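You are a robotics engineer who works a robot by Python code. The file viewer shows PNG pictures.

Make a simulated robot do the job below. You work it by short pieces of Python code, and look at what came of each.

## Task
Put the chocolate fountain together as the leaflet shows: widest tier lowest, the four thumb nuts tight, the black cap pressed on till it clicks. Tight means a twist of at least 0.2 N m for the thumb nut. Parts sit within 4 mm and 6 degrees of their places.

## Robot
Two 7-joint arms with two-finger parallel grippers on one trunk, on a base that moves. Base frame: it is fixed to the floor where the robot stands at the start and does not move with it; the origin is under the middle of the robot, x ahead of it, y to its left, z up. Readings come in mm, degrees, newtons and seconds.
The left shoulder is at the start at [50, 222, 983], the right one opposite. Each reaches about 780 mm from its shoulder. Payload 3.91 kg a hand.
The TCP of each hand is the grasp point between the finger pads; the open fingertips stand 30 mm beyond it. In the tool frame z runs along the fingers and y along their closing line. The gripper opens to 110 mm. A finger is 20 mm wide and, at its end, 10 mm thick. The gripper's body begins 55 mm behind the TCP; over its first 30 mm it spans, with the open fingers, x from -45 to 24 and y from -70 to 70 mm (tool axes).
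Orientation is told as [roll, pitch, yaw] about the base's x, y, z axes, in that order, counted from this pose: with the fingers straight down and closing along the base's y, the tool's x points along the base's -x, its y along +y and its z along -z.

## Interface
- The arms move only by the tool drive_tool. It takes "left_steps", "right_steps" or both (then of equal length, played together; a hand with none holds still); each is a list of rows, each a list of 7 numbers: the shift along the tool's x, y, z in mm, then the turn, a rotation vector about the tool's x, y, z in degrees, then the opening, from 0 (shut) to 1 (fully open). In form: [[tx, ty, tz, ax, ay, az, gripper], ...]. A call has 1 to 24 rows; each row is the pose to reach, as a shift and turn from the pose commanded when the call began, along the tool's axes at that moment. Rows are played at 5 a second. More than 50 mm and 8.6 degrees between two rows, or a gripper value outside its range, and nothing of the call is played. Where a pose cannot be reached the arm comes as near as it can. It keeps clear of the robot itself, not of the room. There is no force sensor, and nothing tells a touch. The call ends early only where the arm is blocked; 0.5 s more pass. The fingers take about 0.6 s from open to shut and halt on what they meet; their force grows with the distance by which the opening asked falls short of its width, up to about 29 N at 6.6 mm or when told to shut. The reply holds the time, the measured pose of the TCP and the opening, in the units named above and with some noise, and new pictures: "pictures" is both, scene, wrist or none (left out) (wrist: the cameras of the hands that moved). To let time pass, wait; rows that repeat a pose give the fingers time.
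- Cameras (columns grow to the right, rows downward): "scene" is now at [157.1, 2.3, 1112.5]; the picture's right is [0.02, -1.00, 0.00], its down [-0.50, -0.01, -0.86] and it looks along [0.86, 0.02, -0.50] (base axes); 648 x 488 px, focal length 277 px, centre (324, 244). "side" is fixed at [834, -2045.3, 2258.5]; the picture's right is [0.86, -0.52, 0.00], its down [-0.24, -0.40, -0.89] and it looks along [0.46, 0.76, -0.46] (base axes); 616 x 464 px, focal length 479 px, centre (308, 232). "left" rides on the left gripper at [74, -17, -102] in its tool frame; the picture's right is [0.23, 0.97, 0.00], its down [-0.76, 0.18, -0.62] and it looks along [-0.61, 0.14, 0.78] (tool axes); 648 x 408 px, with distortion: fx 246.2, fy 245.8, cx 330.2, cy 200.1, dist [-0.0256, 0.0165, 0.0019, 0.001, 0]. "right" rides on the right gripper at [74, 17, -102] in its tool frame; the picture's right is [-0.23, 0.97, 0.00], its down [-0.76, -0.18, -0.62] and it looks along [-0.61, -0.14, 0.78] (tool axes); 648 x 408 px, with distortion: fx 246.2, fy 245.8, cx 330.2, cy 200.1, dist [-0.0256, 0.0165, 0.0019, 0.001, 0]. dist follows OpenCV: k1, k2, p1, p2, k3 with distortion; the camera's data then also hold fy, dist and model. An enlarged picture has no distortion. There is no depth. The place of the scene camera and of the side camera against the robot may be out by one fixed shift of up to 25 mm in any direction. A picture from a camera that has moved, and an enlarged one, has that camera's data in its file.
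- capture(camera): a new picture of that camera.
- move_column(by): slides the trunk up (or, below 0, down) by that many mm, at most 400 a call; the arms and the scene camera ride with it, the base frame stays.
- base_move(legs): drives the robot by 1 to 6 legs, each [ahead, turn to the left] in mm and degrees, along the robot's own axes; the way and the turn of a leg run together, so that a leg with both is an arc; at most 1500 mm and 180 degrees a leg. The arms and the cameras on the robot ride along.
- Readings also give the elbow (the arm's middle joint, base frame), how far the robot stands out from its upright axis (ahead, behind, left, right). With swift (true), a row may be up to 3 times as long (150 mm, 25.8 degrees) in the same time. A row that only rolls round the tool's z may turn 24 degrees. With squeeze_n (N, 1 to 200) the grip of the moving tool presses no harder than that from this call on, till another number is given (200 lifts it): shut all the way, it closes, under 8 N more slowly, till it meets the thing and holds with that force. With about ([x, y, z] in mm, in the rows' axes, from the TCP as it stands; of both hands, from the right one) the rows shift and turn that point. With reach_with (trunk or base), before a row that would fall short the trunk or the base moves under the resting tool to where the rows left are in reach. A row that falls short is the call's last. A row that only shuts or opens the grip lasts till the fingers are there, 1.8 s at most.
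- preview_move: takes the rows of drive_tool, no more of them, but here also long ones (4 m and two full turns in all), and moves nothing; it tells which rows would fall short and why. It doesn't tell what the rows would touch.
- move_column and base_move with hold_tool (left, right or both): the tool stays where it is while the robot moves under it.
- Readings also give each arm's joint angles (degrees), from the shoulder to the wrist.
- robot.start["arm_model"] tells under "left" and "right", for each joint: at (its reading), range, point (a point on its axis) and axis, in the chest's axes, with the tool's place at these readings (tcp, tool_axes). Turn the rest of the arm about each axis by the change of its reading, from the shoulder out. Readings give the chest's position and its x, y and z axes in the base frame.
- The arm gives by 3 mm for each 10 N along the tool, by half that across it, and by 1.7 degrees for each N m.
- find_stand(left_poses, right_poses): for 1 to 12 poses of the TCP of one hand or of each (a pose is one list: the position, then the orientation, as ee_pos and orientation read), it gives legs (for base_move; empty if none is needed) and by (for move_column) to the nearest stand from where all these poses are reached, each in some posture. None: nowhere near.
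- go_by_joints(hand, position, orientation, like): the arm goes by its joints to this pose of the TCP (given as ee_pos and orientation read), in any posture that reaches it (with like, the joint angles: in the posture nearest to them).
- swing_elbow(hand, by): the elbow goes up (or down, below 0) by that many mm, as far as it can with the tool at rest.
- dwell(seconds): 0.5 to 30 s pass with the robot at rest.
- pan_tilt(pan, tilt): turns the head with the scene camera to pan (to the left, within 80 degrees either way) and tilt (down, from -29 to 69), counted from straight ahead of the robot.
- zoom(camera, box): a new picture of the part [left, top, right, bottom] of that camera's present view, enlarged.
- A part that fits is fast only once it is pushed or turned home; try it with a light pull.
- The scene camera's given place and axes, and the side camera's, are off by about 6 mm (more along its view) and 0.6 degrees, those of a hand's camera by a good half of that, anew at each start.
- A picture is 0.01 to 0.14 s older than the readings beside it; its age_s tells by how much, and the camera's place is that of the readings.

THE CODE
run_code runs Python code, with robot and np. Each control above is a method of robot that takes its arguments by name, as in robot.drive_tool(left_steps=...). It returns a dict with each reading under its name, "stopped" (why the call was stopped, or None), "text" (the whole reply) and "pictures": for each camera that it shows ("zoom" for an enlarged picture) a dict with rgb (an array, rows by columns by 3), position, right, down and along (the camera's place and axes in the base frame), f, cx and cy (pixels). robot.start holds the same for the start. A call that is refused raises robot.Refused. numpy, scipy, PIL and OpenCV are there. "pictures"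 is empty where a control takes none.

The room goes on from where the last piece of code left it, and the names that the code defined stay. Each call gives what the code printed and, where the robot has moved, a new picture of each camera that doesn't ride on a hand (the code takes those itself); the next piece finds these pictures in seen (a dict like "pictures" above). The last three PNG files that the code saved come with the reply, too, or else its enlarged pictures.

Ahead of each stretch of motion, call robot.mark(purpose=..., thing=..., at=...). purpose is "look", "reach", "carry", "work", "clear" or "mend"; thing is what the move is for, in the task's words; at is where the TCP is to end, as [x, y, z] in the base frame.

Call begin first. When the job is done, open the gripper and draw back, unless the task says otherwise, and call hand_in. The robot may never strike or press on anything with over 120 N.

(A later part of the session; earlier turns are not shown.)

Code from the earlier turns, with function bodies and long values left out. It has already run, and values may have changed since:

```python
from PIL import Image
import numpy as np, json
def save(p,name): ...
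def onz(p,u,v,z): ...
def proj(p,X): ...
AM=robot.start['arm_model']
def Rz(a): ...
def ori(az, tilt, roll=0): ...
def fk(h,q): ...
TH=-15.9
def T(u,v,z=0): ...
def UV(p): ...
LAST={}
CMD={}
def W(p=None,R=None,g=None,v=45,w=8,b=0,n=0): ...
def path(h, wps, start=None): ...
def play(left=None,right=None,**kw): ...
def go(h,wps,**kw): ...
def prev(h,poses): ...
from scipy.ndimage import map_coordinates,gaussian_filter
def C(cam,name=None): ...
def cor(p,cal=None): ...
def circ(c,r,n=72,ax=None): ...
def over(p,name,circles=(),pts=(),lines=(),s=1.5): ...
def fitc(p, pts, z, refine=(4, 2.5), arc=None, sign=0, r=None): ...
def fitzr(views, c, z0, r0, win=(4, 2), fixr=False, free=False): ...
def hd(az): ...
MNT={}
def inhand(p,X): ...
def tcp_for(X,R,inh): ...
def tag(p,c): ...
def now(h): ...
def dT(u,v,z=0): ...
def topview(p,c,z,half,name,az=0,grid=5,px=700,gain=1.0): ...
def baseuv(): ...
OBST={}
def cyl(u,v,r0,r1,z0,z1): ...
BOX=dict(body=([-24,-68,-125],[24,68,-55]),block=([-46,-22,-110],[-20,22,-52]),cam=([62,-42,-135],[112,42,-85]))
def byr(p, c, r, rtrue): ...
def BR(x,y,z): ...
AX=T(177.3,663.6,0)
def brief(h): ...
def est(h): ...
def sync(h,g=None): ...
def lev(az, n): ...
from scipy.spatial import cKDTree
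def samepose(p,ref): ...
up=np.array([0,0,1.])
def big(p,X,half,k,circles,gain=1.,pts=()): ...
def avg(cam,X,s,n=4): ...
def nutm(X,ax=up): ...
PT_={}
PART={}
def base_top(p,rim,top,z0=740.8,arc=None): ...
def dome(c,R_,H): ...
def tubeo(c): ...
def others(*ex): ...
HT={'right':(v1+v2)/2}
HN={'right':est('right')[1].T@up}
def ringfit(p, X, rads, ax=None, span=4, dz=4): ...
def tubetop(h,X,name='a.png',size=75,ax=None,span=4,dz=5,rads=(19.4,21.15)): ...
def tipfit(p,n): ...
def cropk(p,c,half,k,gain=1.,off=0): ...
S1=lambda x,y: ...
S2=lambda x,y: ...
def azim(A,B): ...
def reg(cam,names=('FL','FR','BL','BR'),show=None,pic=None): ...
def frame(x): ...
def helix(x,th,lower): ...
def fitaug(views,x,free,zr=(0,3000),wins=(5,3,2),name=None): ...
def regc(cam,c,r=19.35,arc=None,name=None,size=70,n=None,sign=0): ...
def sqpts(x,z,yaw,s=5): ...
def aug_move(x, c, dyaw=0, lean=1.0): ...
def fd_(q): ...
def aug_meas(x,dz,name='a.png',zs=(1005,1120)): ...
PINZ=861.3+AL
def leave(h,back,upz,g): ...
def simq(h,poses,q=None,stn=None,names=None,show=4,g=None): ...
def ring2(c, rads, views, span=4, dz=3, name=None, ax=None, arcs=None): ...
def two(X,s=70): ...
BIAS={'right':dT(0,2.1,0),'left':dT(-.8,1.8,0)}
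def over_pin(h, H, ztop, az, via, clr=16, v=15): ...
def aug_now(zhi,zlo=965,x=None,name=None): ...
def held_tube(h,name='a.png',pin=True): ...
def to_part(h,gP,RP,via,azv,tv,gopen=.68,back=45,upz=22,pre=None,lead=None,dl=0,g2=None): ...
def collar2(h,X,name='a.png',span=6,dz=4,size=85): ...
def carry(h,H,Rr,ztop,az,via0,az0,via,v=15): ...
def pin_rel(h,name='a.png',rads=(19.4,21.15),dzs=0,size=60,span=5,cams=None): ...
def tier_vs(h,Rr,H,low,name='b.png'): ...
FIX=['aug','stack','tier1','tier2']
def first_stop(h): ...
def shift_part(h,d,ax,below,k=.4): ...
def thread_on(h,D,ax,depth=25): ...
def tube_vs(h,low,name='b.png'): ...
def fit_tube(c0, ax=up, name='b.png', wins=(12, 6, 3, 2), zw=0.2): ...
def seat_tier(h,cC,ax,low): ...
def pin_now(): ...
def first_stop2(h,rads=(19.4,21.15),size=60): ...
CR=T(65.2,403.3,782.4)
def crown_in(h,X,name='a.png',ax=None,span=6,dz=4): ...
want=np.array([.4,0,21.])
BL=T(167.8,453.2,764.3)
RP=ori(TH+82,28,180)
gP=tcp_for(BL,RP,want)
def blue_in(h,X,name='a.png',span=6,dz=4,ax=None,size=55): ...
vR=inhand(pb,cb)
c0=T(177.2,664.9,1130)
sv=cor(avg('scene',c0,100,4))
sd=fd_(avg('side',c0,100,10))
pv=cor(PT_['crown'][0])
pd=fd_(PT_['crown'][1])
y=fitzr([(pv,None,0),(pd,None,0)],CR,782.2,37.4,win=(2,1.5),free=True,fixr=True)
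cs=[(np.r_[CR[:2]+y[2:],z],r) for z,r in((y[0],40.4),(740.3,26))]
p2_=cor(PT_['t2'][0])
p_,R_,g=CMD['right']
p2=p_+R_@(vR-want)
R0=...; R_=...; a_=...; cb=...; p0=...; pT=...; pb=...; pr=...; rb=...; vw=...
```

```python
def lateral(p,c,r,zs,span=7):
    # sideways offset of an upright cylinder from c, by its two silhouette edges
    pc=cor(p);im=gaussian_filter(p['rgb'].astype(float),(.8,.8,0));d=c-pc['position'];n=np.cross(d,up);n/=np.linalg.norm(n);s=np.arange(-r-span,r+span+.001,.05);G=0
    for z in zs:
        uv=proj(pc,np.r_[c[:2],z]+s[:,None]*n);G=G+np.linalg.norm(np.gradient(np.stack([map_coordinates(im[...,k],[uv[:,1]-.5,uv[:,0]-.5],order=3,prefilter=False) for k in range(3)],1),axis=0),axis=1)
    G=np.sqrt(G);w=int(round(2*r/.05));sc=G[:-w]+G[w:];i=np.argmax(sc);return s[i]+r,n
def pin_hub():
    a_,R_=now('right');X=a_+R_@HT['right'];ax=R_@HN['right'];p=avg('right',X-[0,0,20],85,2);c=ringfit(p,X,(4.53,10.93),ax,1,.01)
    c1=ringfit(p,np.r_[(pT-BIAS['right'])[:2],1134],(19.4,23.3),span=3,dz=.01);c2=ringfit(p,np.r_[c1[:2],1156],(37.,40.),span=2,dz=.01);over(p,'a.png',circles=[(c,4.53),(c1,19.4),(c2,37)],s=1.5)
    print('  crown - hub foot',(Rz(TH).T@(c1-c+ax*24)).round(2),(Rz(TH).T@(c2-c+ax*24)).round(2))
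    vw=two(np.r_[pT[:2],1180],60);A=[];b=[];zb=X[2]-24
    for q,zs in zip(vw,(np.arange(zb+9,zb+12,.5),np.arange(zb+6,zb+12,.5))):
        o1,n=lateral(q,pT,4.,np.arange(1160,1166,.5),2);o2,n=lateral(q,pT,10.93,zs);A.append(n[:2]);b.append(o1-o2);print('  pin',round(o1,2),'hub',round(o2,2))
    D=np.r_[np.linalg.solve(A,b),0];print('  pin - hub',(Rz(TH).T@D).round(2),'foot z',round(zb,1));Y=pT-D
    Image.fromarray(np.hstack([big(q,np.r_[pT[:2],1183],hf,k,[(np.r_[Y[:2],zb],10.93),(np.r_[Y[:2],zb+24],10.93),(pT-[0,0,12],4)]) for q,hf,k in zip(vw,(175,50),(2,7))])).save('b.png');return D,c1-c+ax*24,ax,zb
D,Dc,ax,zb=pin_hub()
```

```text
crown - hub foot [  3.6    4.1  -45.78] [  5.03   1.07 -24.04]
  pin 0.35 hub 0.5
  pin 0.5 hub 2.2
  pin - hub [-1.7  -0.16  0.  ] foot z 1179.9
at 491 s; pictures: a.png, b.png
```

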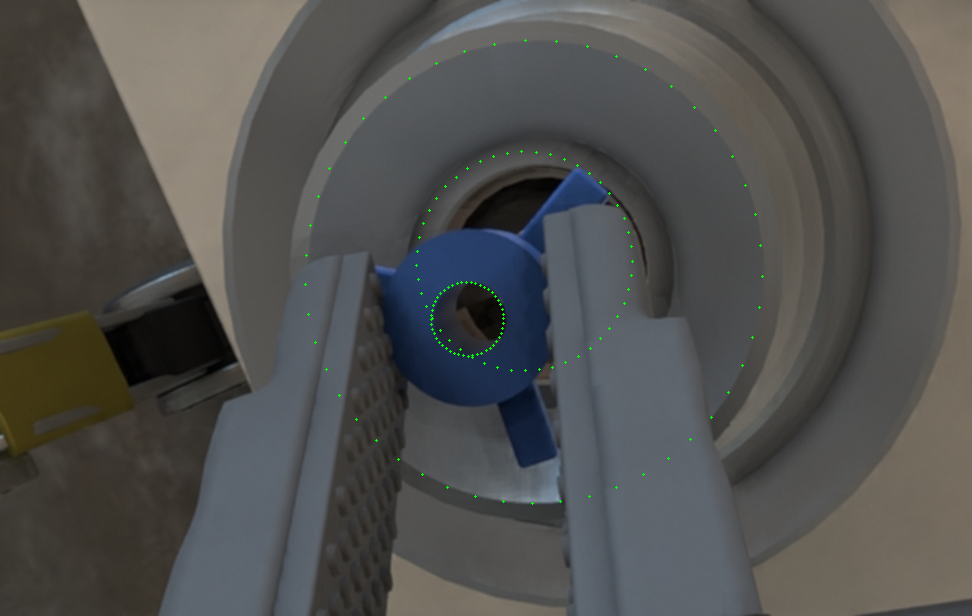

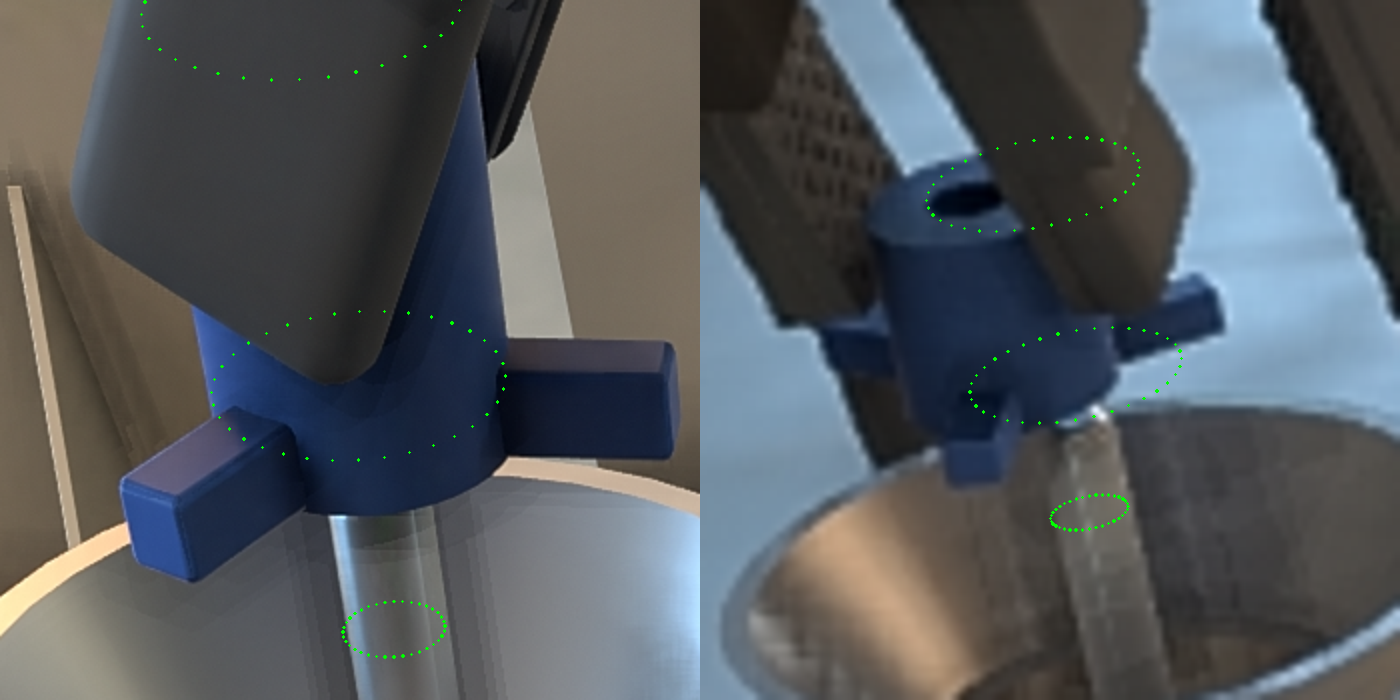

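```python
p1,R1=shift_part('right',.85*dT(4.9,1.15),ax,24);go('right',[W(p1-[0,0,2],R1,v=3)]);brief('right')
def lateral(p,c,r,zs,span=7,blue=False):
    pc=cor(p);im=gaussian_filter(p['rgb'].astype(float),(.8,.8,0));d=c-pc['position'];n=np.cross(d,up);n/=np.linalg.norm(n);s=np.arange(-r-span,r+span+.001,.05);G=0
    for z in zs:
        uv=proj(pc,np.r_[c[:2],z]+s[:,None]*n);G=G+np.linalg.norm(np.gradient(np.stack([map_coordinates(im[...,k],[uv[:,1]-.5,uv[:,0]-.5],order=3,prefilter=False) for k in range(3)],1),axis=0),axis=1)
    G=np.sqrt(G);w=int(round(2*r/.05));sc=G[:-w]+G[w:];i=np.argmax(sc);return s[i]+r,n
a_,R_=now('right');X=a_+R_@HT['right'];ax=R_@HN['right'];p=avg('right',X-[0,0,20],85,2);c=ringfit(p,X,(4.53,10.93),ax,1,.01);c2=ringfit(p,np.r_[c[:2],1156],(37.,40.),span=3,dz=.01);print('crown - hub foot',(Rz(TH).T@(c2-c+ax*24)).round(2),'foot z',X[2]-24);over(p,'c.png',circles=[(c,4.53),(c2,37)],s=1)
p=avg('right',X,20,3);c=ringfit(p,X,(4.53,),ax,1,.01);Image.fromarray(big(p,c,100,4,[(c,4.53),(c-ax*24,4.53),(np.r_[(c-ax*24)[:2],PINZ],2.75)],gain=2)).save('a.png')
vw=two(np.r_[pT[:2],1180],60);zb=X[2]-24;Image.fromarray(np.hstack([big(q,np.r_[pT[:2],1183],hf,k,[(np.r_[pT[:2],zb],10.93),(np.r_[pT[:2],zb+24],10.93),(pT-[0,0,12],4)]) for q,hf,k in zip(vw,(175,50),(2,7))])).save('b.png')
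```

```text
right q [114.1, 21.9, -84.0, 102.0, -67.7, 71.8, 6.6] dev [-3.3  1.1 -0.5] [-3.   0.5  0.6] twist [-0.24  0.15  0.22] [-0.4  0.1  0.2] chest [619.4, 171.1, 1217.2] t 491.3
crown - hub foot [  0.37  -0.79 -23.24] foot z 1179.2026835736192
at 491 s; pictures: scene, side, c.png, a.png, b.png
```

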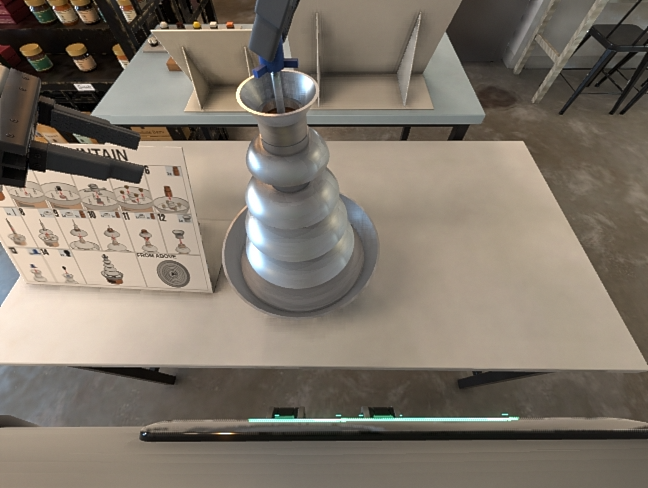

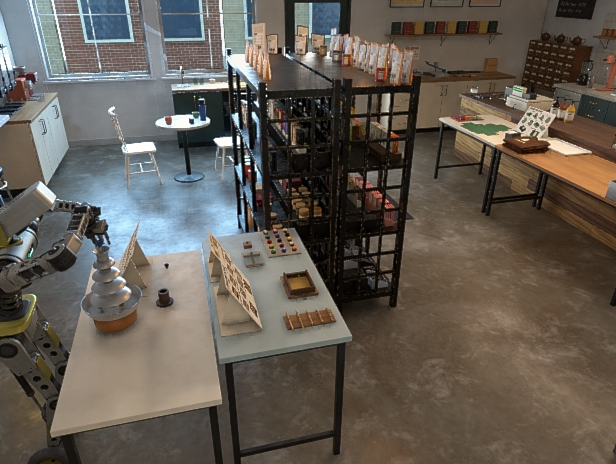

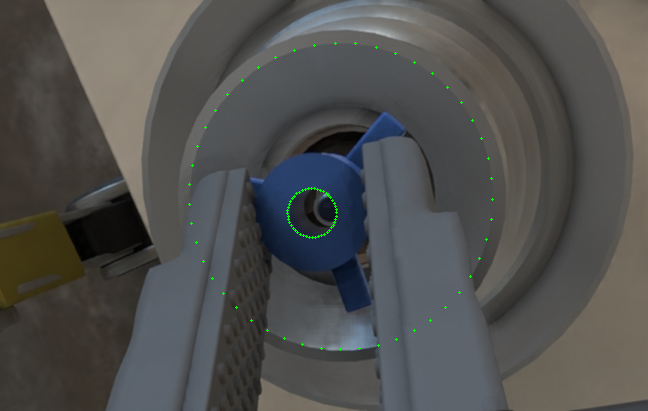

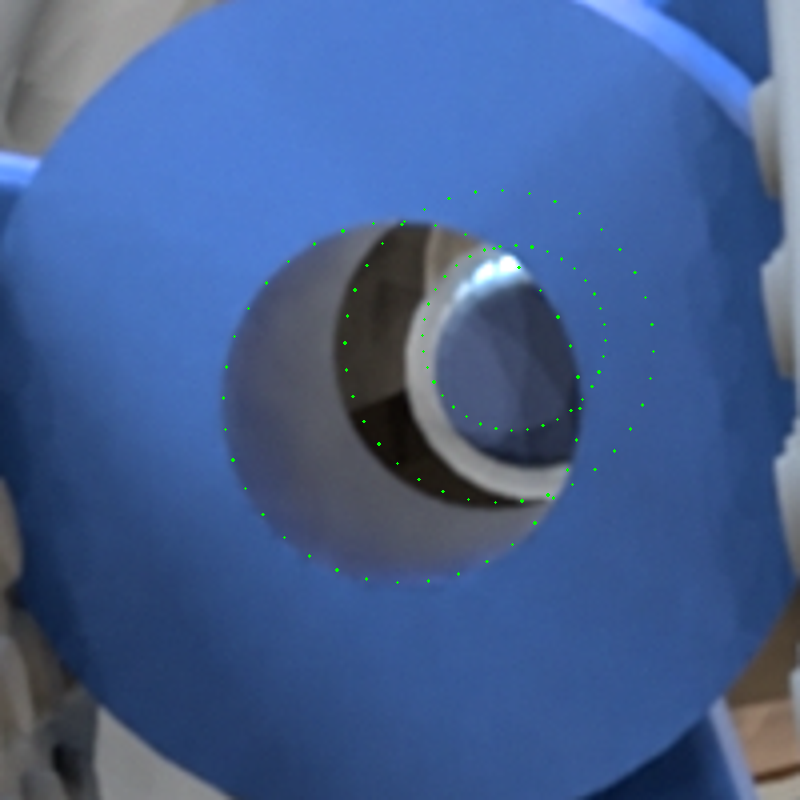

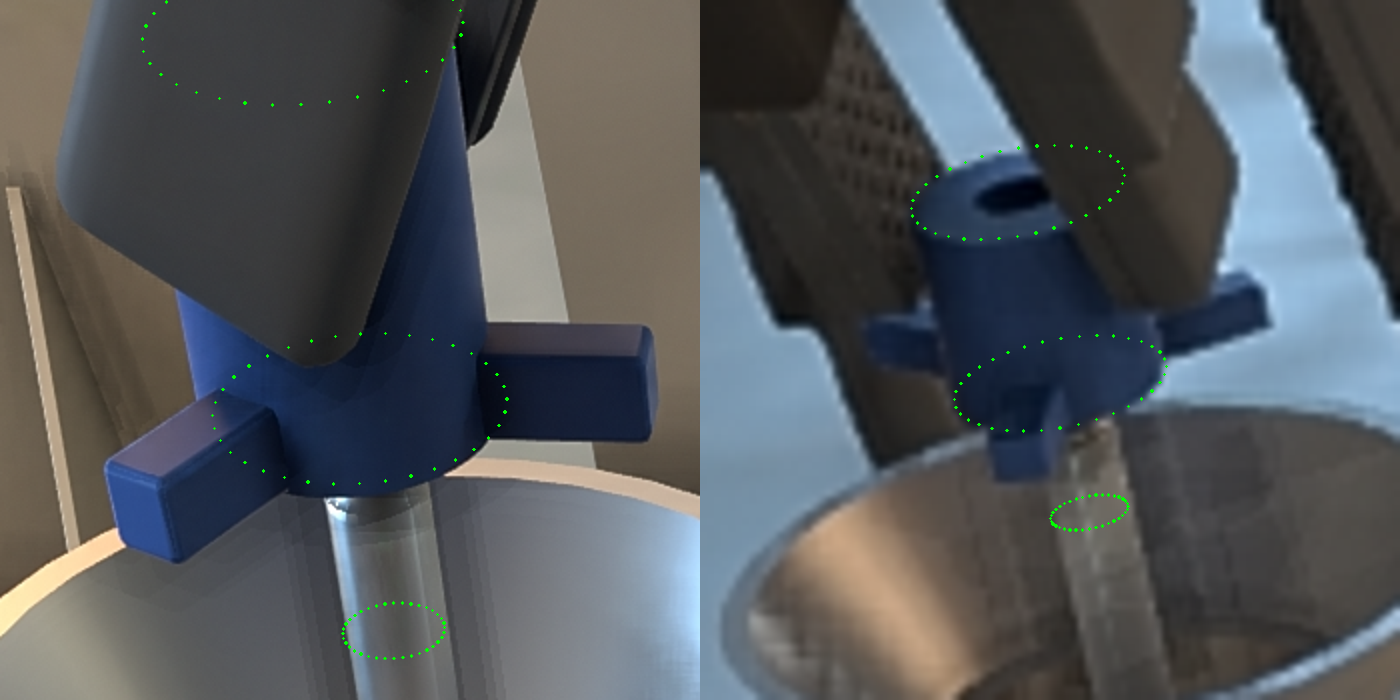

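```python
import inspect
D,ax=pin_rel('right')
print(CMD['right'],UV(CMD['right'][0]))
```

```text
  pin - top [ -2.77  -1.95 -33.29] by reading dz -28.4 axis [0.0012 0.0035 1.    ]
[array([1000.29807072,  123.1667582 , 1222.10212243]), array([[ 0.41476338,  0.88376194,  0.2166476 ],
       [ 0.77979681, -0.46792329,  0.41589029],
       [ 0.46892246, -0.00355496, -0.88323218]]), 0.0] [ 178.5  652.  1222.1]
at 491 s; pictures: a.png
```

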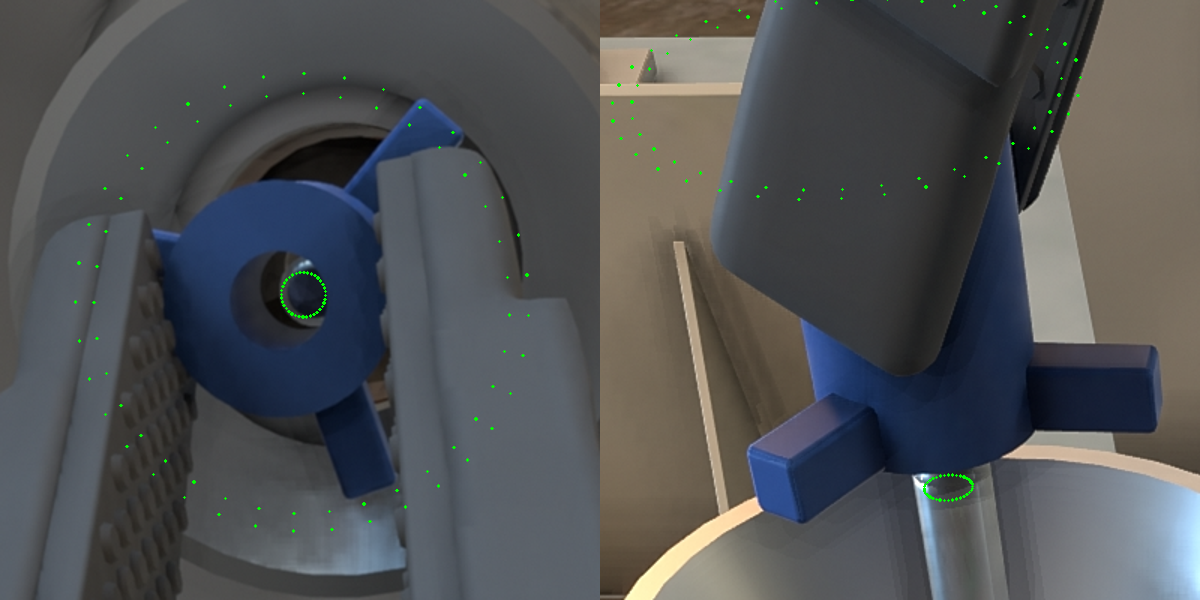

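```python
D,ax=pin_rel('right',rads=(4.55,10.93),span=3)
h='right'
a_,R_=now(h);X=a_+R_@HT[h]
p=avg('right',X-[0,0,12],40,3)
pc=cor(p)
# hole bottom & pin
cb=ringfit(p,X-ax*24,(4.55,),ax,span=1.2,dz=.01)
print(UV(X),UV(cb))
Image.fromarray(big(p,X-[0,0,12],150,3,[(X,4.55,ax),(cb,4.55,ax)],gain=1.8)).save('b.png')
```

```text
pin - top [ -1.43  -2.17 -33.38] by reading dz -28.4 axis [0.0012 0.0035 1.    ]
[ 177.4  663.8 1203.2] [ 176.9  663.8 1179.2]
at 491 s; pictures: a.png, b.png
```

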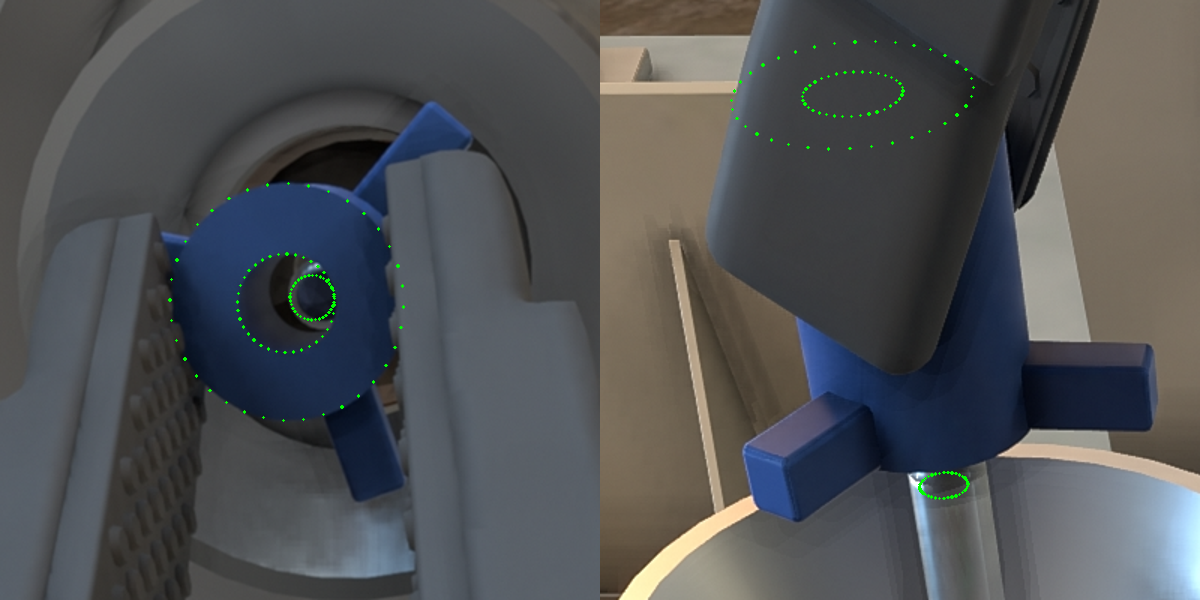

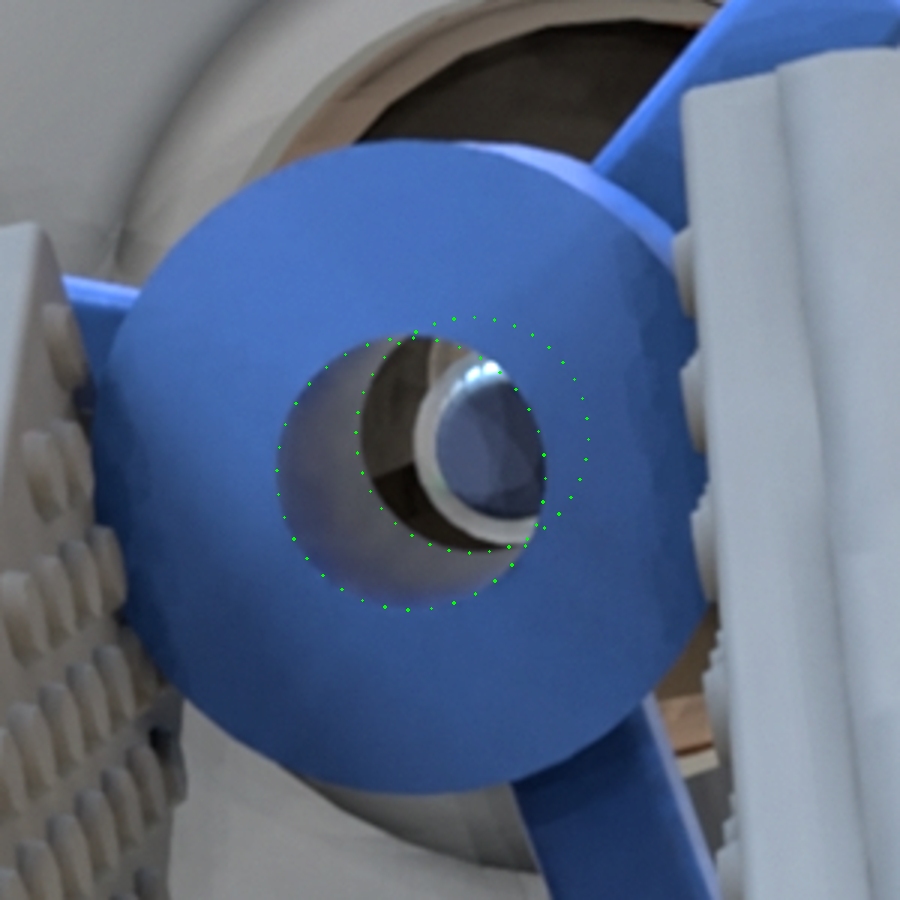

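```python
u,v=proj(pc,X-[0,0,12])[0];u0,v0=int(u)-150,int(v)-150
Pp=onz(pc,u0+508/3,v0+447/3,PINZ)
print(UV(Pp),UV(cb),(Rz(TH).T@(Pp-cb)).round(2))
Image.fromarray(big(p,X-[0,0,12],150,3,[(Pp,4.0),(Pp,2.9),(cb,4.55,ax)],gain=1.8)).save('b.png')
print(LAST['right_width'])
```

```text
[ 177.5  662.8 1174.8] [ 176.9  663.8 1179.2] [ 0.63 -1.04 -4.44]
20.8
at 491 s; pictures: b.png
```

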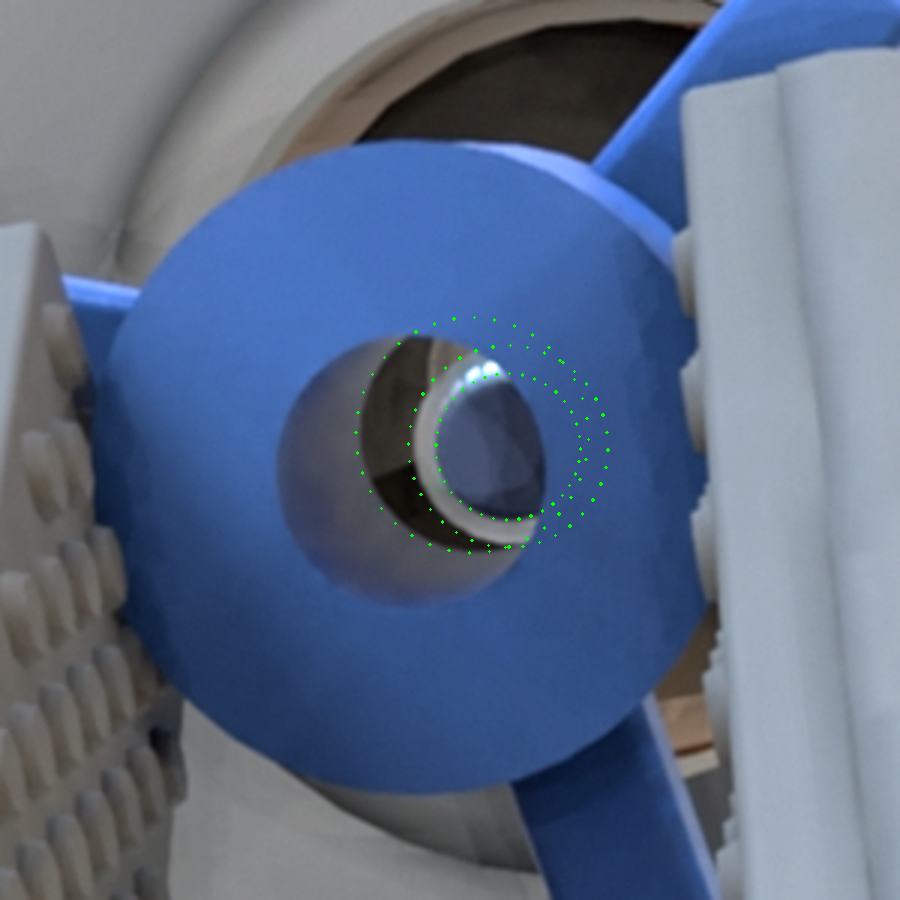

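```python
h='right'
p1,R1=shift_part(h,dT(0.5,-0.85,0),ax,24)
robot.mark(purpose='carry',thing='blue centring piece',at=[float(x) for x in p1-[0,0,46]])
r=go(h,[W(p1-[0,0,2],R1,v=2),W(p1-[0,0,14],v=4)])
brief(h);print(LAST['right_width'])
a_,R_=now(h);X=a_+R_@HT[h]
p,c2,r1=blue_in(h,X,'a.png',span=2,dz=2,ax=ax)
ps=avg('scene',X-[0,0,20],70,2);save(ps,'b.png')
```

```text
right q [112.7, 22.5, -85.0, 103.5, -69.3, 70.4, 6.9] dev [-3.1  1.3 -1.2] [-4.3  0.7 -1.3] twist [-0.25  0.25  0.33] [-0.4  0.1  0.2] chest [619.3, 171.1, 1217.2] t 492.6
20.8
  hub [ 177.8  663.2 1186.8] 11.08 0.02 hole [ 177.7  663.2 1186.8] 4.56 0.03 in hand [ 1.21 -0.2  23.31]
at 493 s; pictures: scene, side, a.png, b.png
```

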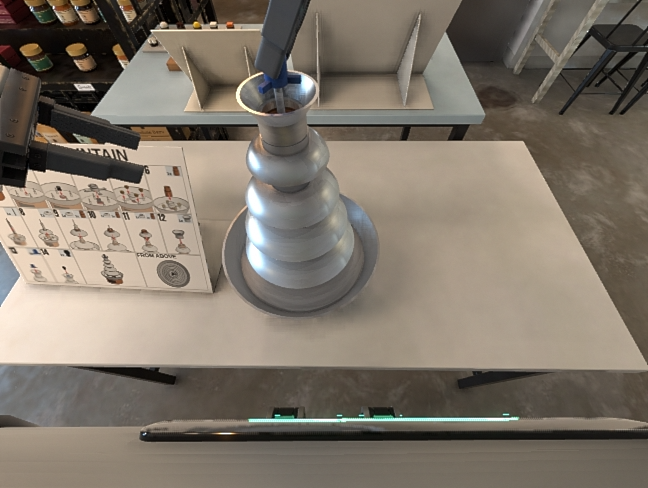

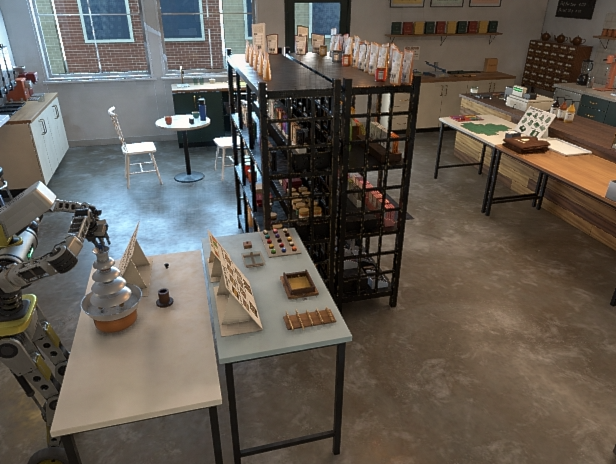

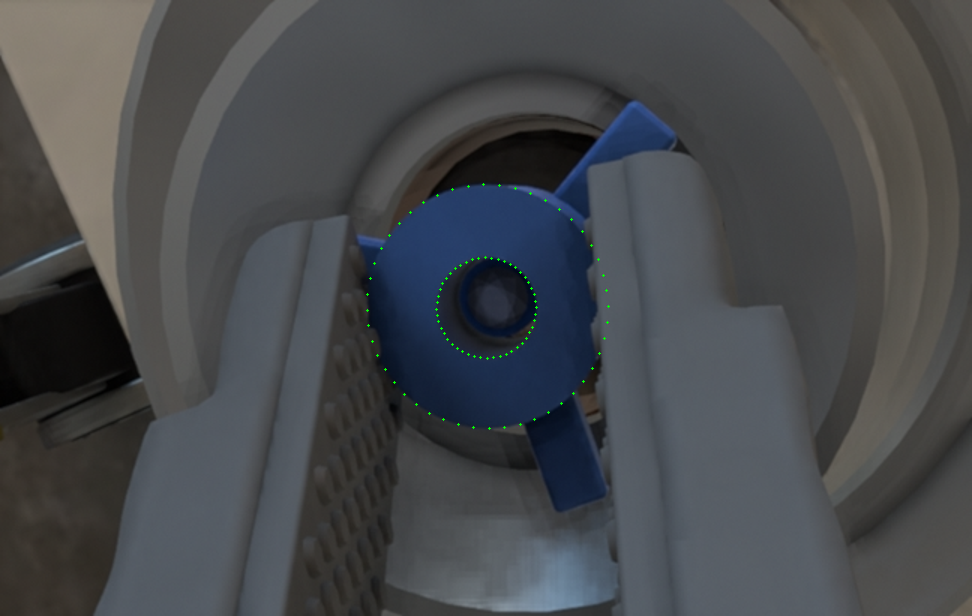

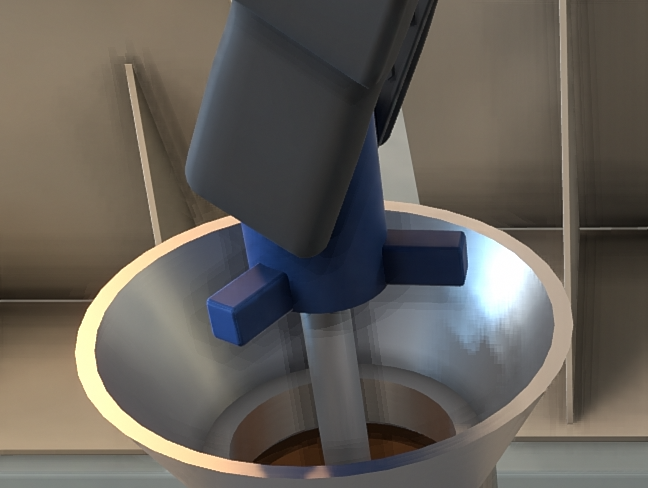

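```python
a_,R_=now(h);X=a_+R_@HT[h]
p=avg(h,X-[0,0,30],110,3)
cr=ringfit(p,np.r_[X[:2],1156],(37,40),span=3,dz=1.5);cl=ringfit(p,np.r_[X[:2],1134],(19.4,),span=3,dz=1)
print('hub',UV(X),'rim',UV(cr),'ledge',UV(cl))
over(p,'a.png',circles=[(cr,37),(cr,40),(cl,19.4),(cl,24)],s=1.5)
print(UV(CMD[h][0]),UV(a_))
```

```text
hub [ 178.   663.2 1188.5] rim [ 177.1  663.6 1156. ] ledge [ 180.3  665.2 1135.4]
[ 179.   651.1 1208.1] [ 175.6  651.5 1206.9]
at 493 s; pictures: a.png
```

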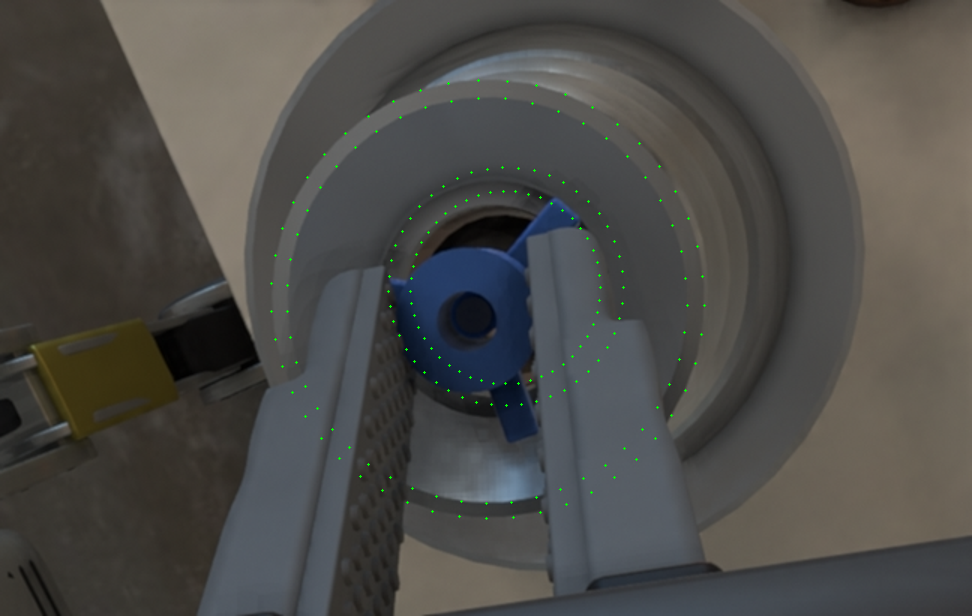

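```python
p0,R0,_=CMD[h]
p1=p0+dT(-0.6,0.3,-30.5)
robot.mark(purpose='carry',thing='blue centring piece',at=[float(x) for x in p1])
r=go(h,[W(p1+[0,0,5],v=7,b=.5),W(p1,v=2.5)])
brief(h);print(LAST['right_width'])
a_,R_=now(h);X=a_+R_@HT[h];print(UV(X))
p=avg(h,X-[0,0,10],90,3)
cr=ringfit(p,np.r_[X[:2],1156],(37,40),span=3,dz=2);ch=ringfit(p,X,(4.53,10.93),ax,span=2,dz=3)
print('hub',UV(ch),'rim',UV(cr),inhand(p,ch).round(2))
over(p,'a.png',circles=[(cr,37),(cr,40),(ch,4.53),(ch,10.93)],s=1.5)
ps=avg('scene',X-[0,0,5],70,2);save(ps,'b.png')
```

```text
right q [110.2, 23.0, -87.1, 106.3, -72.8, 67.4, 8.2] dev [-3.5  1.4  1.8] [-4.6  0.4  1.8] twist [-0.27  0.19  0.28] [-0.3 -0.1  0.2] chest [619.0, 171.0, 1217.3] t 494.2
20.8
[ 177.   663.5 1161. ]
hub [ 176.5  663.4 1160.3] rim [ 176.8  664.  1156.6] [ 1.5  -0.45 22.3 ]
at 494 s; pictures: scene, side, a.png, b.png
```

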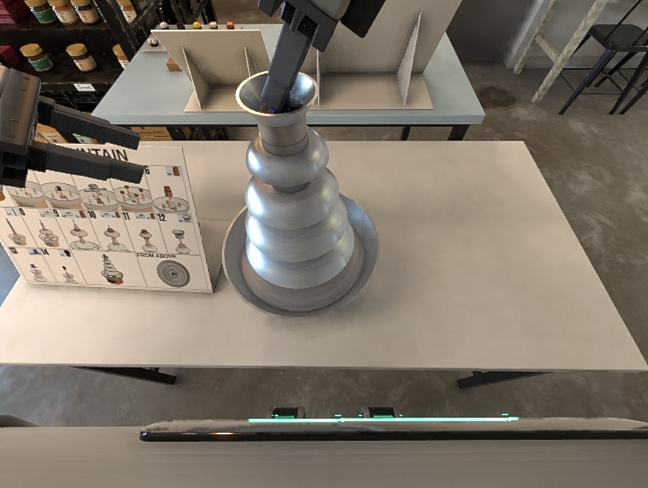

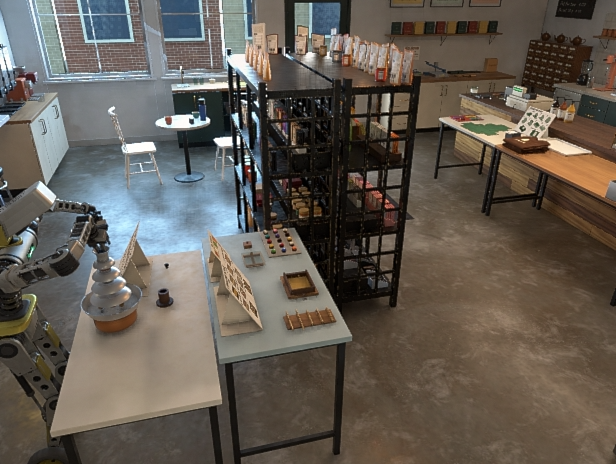

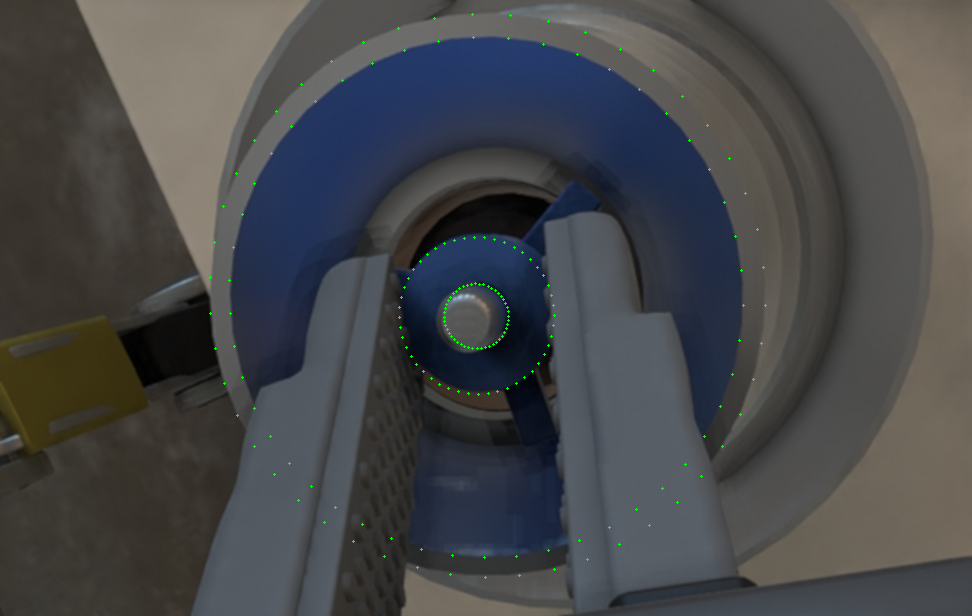

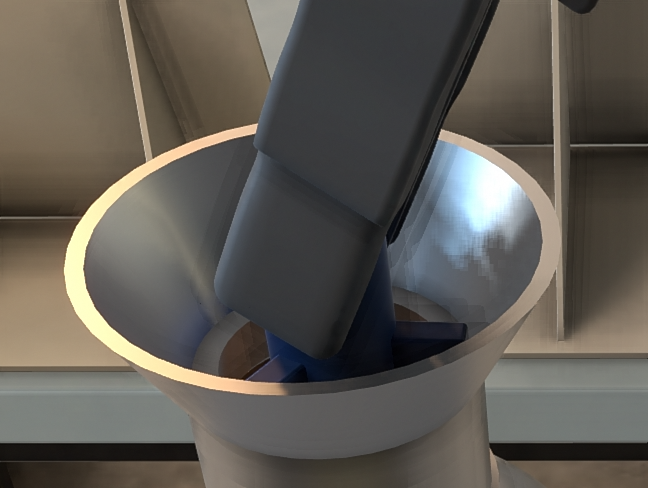

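```python
ps=avg('scene',np.r_[X[:2],1140]+BIAS[h],42,4);pcs=cor(ps)
cS=ringfit(avg('scene',np.r_[AX[:2],1156],70,2),np.r_[AX[:2],1156],(37,40),span=3,dz=.01);print('rim by scene',UV(cS))
im=[]
for z in (1134,1137):
    c=np.r_[cS[:2],z+cS[2]-1156]
    im.append(big(ps,np.r_[X[:2],1140]+BIAS[h],240,2.2,[(c,19.4),(c,24)],gain=1.7))
Image.fromarray(im[0]).save('a.png')
ph=avg(h,X-[0,0,20],60,4)
Image.fromarray(big(ph,X-[0,0,20],200,2.6,[(np.r_[cr[:2],1134],19.4),(np.r_[cr[:2],1134],24)],gain=2)).save('b.png')
```

```text
rim by scene [ 176.9  665.2 1155.9]
at 494 s; pictures: a.png, b.png
```

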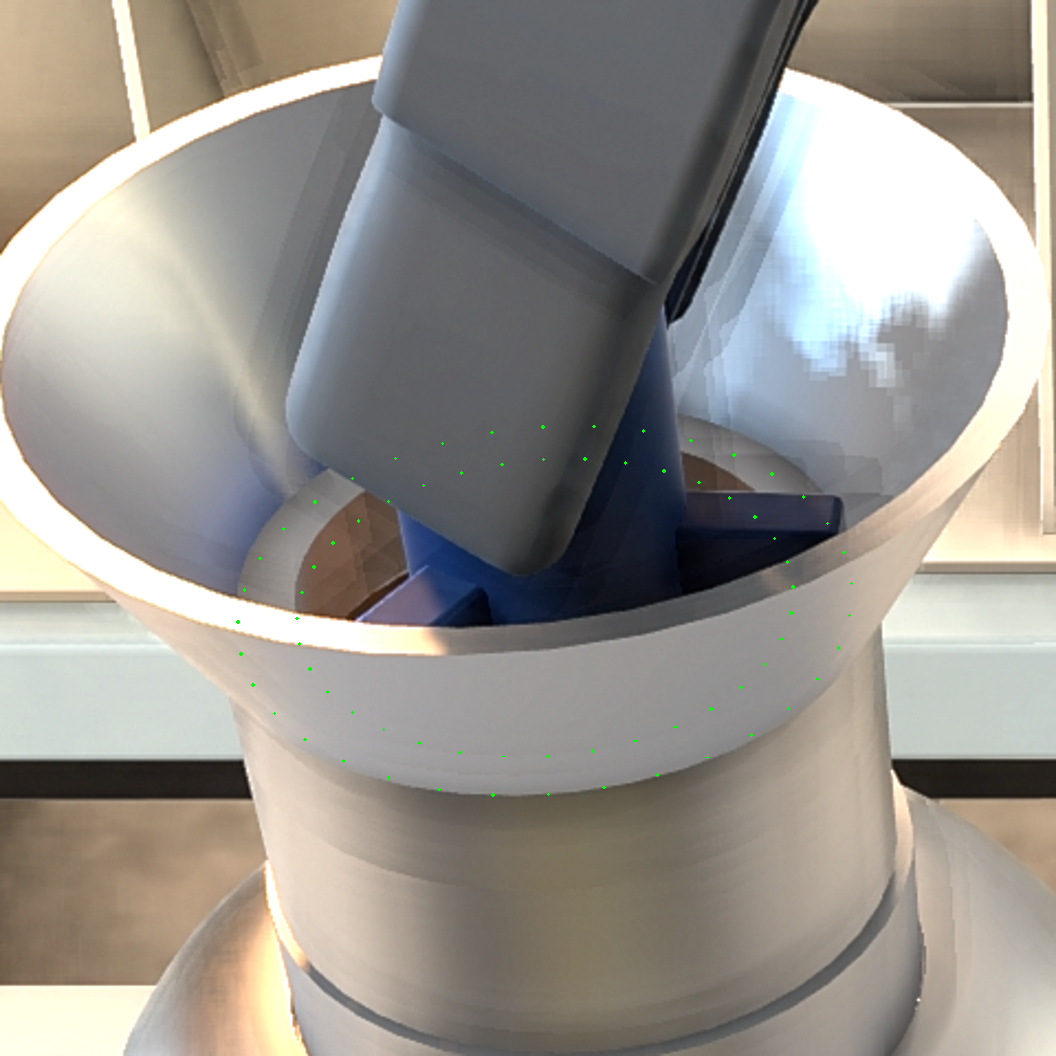

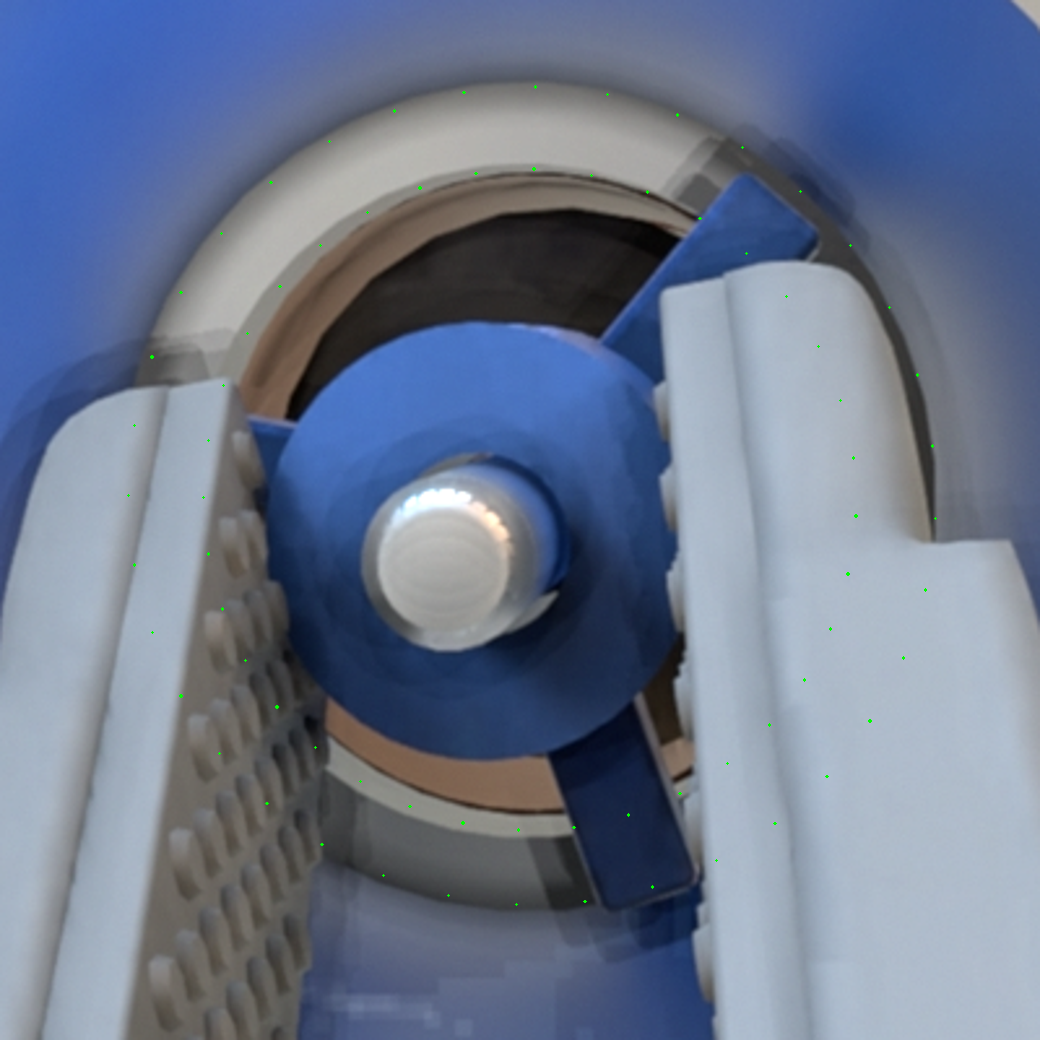

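```python
def zz(cam,box,n=4):
    return np.mean([robot.zoom(camera=cam,box=box)['pictures']['zoom']['rgb'] for i in range(n)],0).astype(np.uint8)
Image.fromarray(zz('scene',[10,235,140,300])).resize((1300,650),Image.BICUBIC).save('a.png')
cap0=T(425,1133,755)
sd=avg('side',cap0,60,8);Image.fromarray(sd['rgb']).save('b.png')
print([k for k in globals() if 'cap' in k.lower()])
for k in OBST: 
    U=np.array([UV(x) for x in OBST[k][::max(1,len(OBST[k])//300)]]);print(k,U.min(0),U.max(0))
print(LAST['text'])
print(np.linalg.norm(np.array(AM['left']['point'][1])-AM['left']['point'][3]),np.linalg.norm(np.array(AM['left']['point'][5])-AM['left']['point'][3]),np.linalg.norm(np.array(AM['left']['point'][5])-AM['left']['tcp']))
```

```text
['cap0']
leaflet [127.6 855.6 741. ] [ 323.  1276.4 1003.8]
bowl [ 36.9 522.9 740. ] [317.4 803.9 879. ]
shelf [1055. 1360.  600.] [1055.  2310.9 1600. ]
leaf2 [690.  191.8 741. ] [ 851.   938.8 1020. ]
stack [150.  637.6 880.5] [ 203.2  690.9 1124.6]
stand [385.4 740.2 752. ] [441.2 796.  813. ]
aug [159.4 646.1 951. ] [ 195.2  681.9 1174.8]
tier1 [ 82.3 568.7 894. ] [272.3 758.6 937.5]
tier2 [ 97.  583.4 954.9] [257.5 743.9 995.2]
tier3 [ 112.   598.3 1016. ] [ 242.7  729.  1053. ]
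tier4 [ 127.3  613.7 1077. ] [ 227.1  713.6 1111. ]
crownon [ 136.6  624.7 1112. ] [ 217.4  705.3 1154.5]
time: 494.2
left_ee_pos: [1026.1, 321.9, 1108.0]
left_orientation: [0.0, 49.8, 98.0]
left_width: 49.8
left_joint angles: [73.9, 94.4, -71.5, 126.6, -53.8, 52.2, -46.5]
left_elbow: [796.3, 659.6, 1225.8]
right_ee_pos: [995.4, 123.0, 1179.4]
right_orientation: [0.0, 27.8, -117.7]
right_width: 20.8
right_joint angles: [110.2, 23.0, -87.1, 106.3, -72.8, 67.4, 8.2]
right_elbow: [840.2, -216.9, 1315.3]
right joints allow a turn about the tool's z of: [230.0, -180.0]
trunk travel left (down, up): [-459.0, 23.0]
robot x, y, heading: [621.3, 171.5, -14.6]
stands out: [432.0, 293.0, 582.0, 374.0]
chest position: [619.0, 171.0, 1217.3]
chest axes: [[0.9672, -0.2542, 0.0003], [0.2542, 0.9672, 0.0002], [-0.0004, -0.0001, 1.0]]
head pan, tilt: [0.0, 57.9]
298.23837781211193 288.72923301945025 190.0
at 494 s; pictures: a.png, b.png
```

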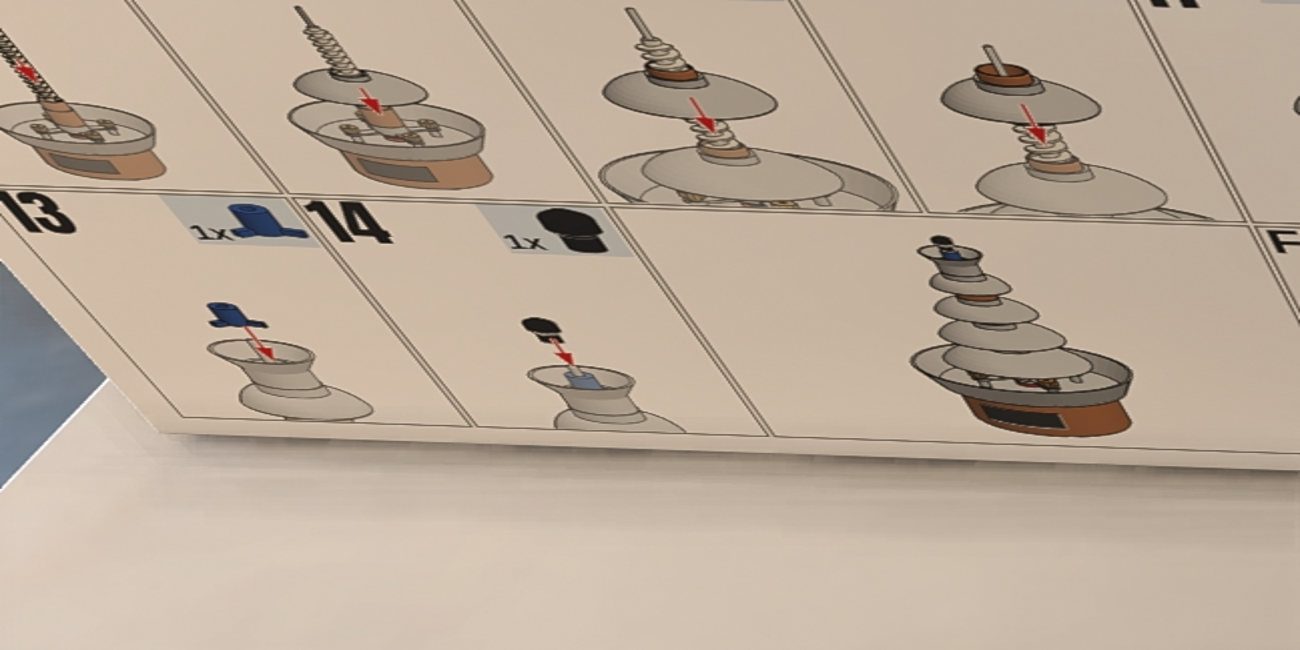

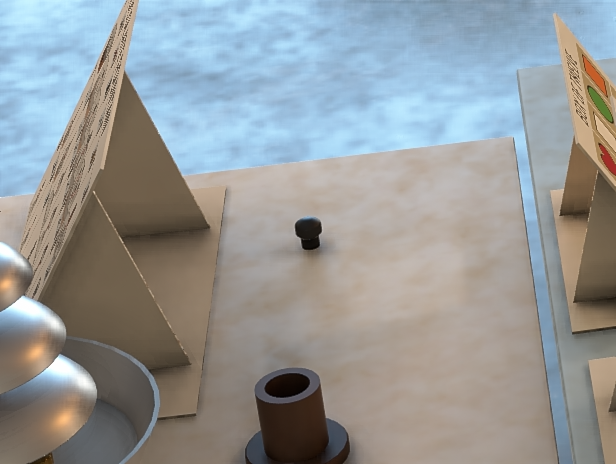

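```python
print(AM['left']['range'])
pz=tag(robot.zoom(camera='side',box=[0,170,200,464])['pictures']['zoom'],'side')
pz['rgb']=np.clip(np.mean([robot.zoom(camera='side',box=[0,170,200,464])['pictures']['zoom']['rgb'] for i in range(4)],0)*1.5,0,255).astype(np.uint8)
b=baseuv();print(b)
L=[(T(b[0]+du,b[1],0),T(b[0]+du,b[1],1300)) for du in(-100,0,100,183)]+[(T(b[0]-200,b[1],z),T(b[0]+183,b[1],z)) for z in(700,740,900)]
over(pz,'a.png',lines=L,s=2.4)
sc=cor(C('scene'))
for px in[(175,381),(460,384),(168,372),(465,375)]: print(UV(onz(sc,*px,0)))
Image.fromarray(np.clip(zz('scene',[60,330,620,488])*1.6,0,255).astype(np.uint8)).resize((1400,395)).save('b.png')
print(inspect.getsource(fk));print(BOX,MNT['left']);print(BR)
```

```text
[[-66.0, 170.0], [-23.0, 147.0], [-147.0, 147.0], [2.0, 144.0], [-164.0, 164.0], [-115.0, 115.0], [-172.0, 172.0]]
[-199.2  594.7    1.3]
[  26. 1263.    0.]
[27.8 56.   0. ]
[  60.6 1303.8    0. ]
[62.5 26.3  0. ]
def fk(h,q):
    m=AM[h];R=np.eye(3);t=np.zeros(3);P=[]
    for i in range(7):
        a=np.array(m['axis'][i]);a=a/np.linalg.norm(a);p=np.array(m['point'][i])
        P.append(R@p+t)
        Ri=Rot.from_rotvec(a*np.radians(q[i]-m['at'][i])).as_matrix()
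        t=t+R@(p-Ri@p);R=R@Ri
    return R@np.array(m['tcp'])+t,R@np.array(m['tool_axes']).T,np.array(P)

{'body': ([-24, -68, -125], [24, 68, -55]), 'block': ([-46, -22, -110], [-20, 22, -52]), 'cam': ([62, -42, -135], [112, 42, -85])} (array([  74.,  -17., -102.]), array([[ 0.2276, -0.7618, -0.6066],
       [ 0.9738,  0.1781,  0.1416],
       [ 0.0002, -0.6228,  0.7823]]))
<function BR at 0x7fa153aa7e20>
at 494 s; pictures: a.png, b.png
```

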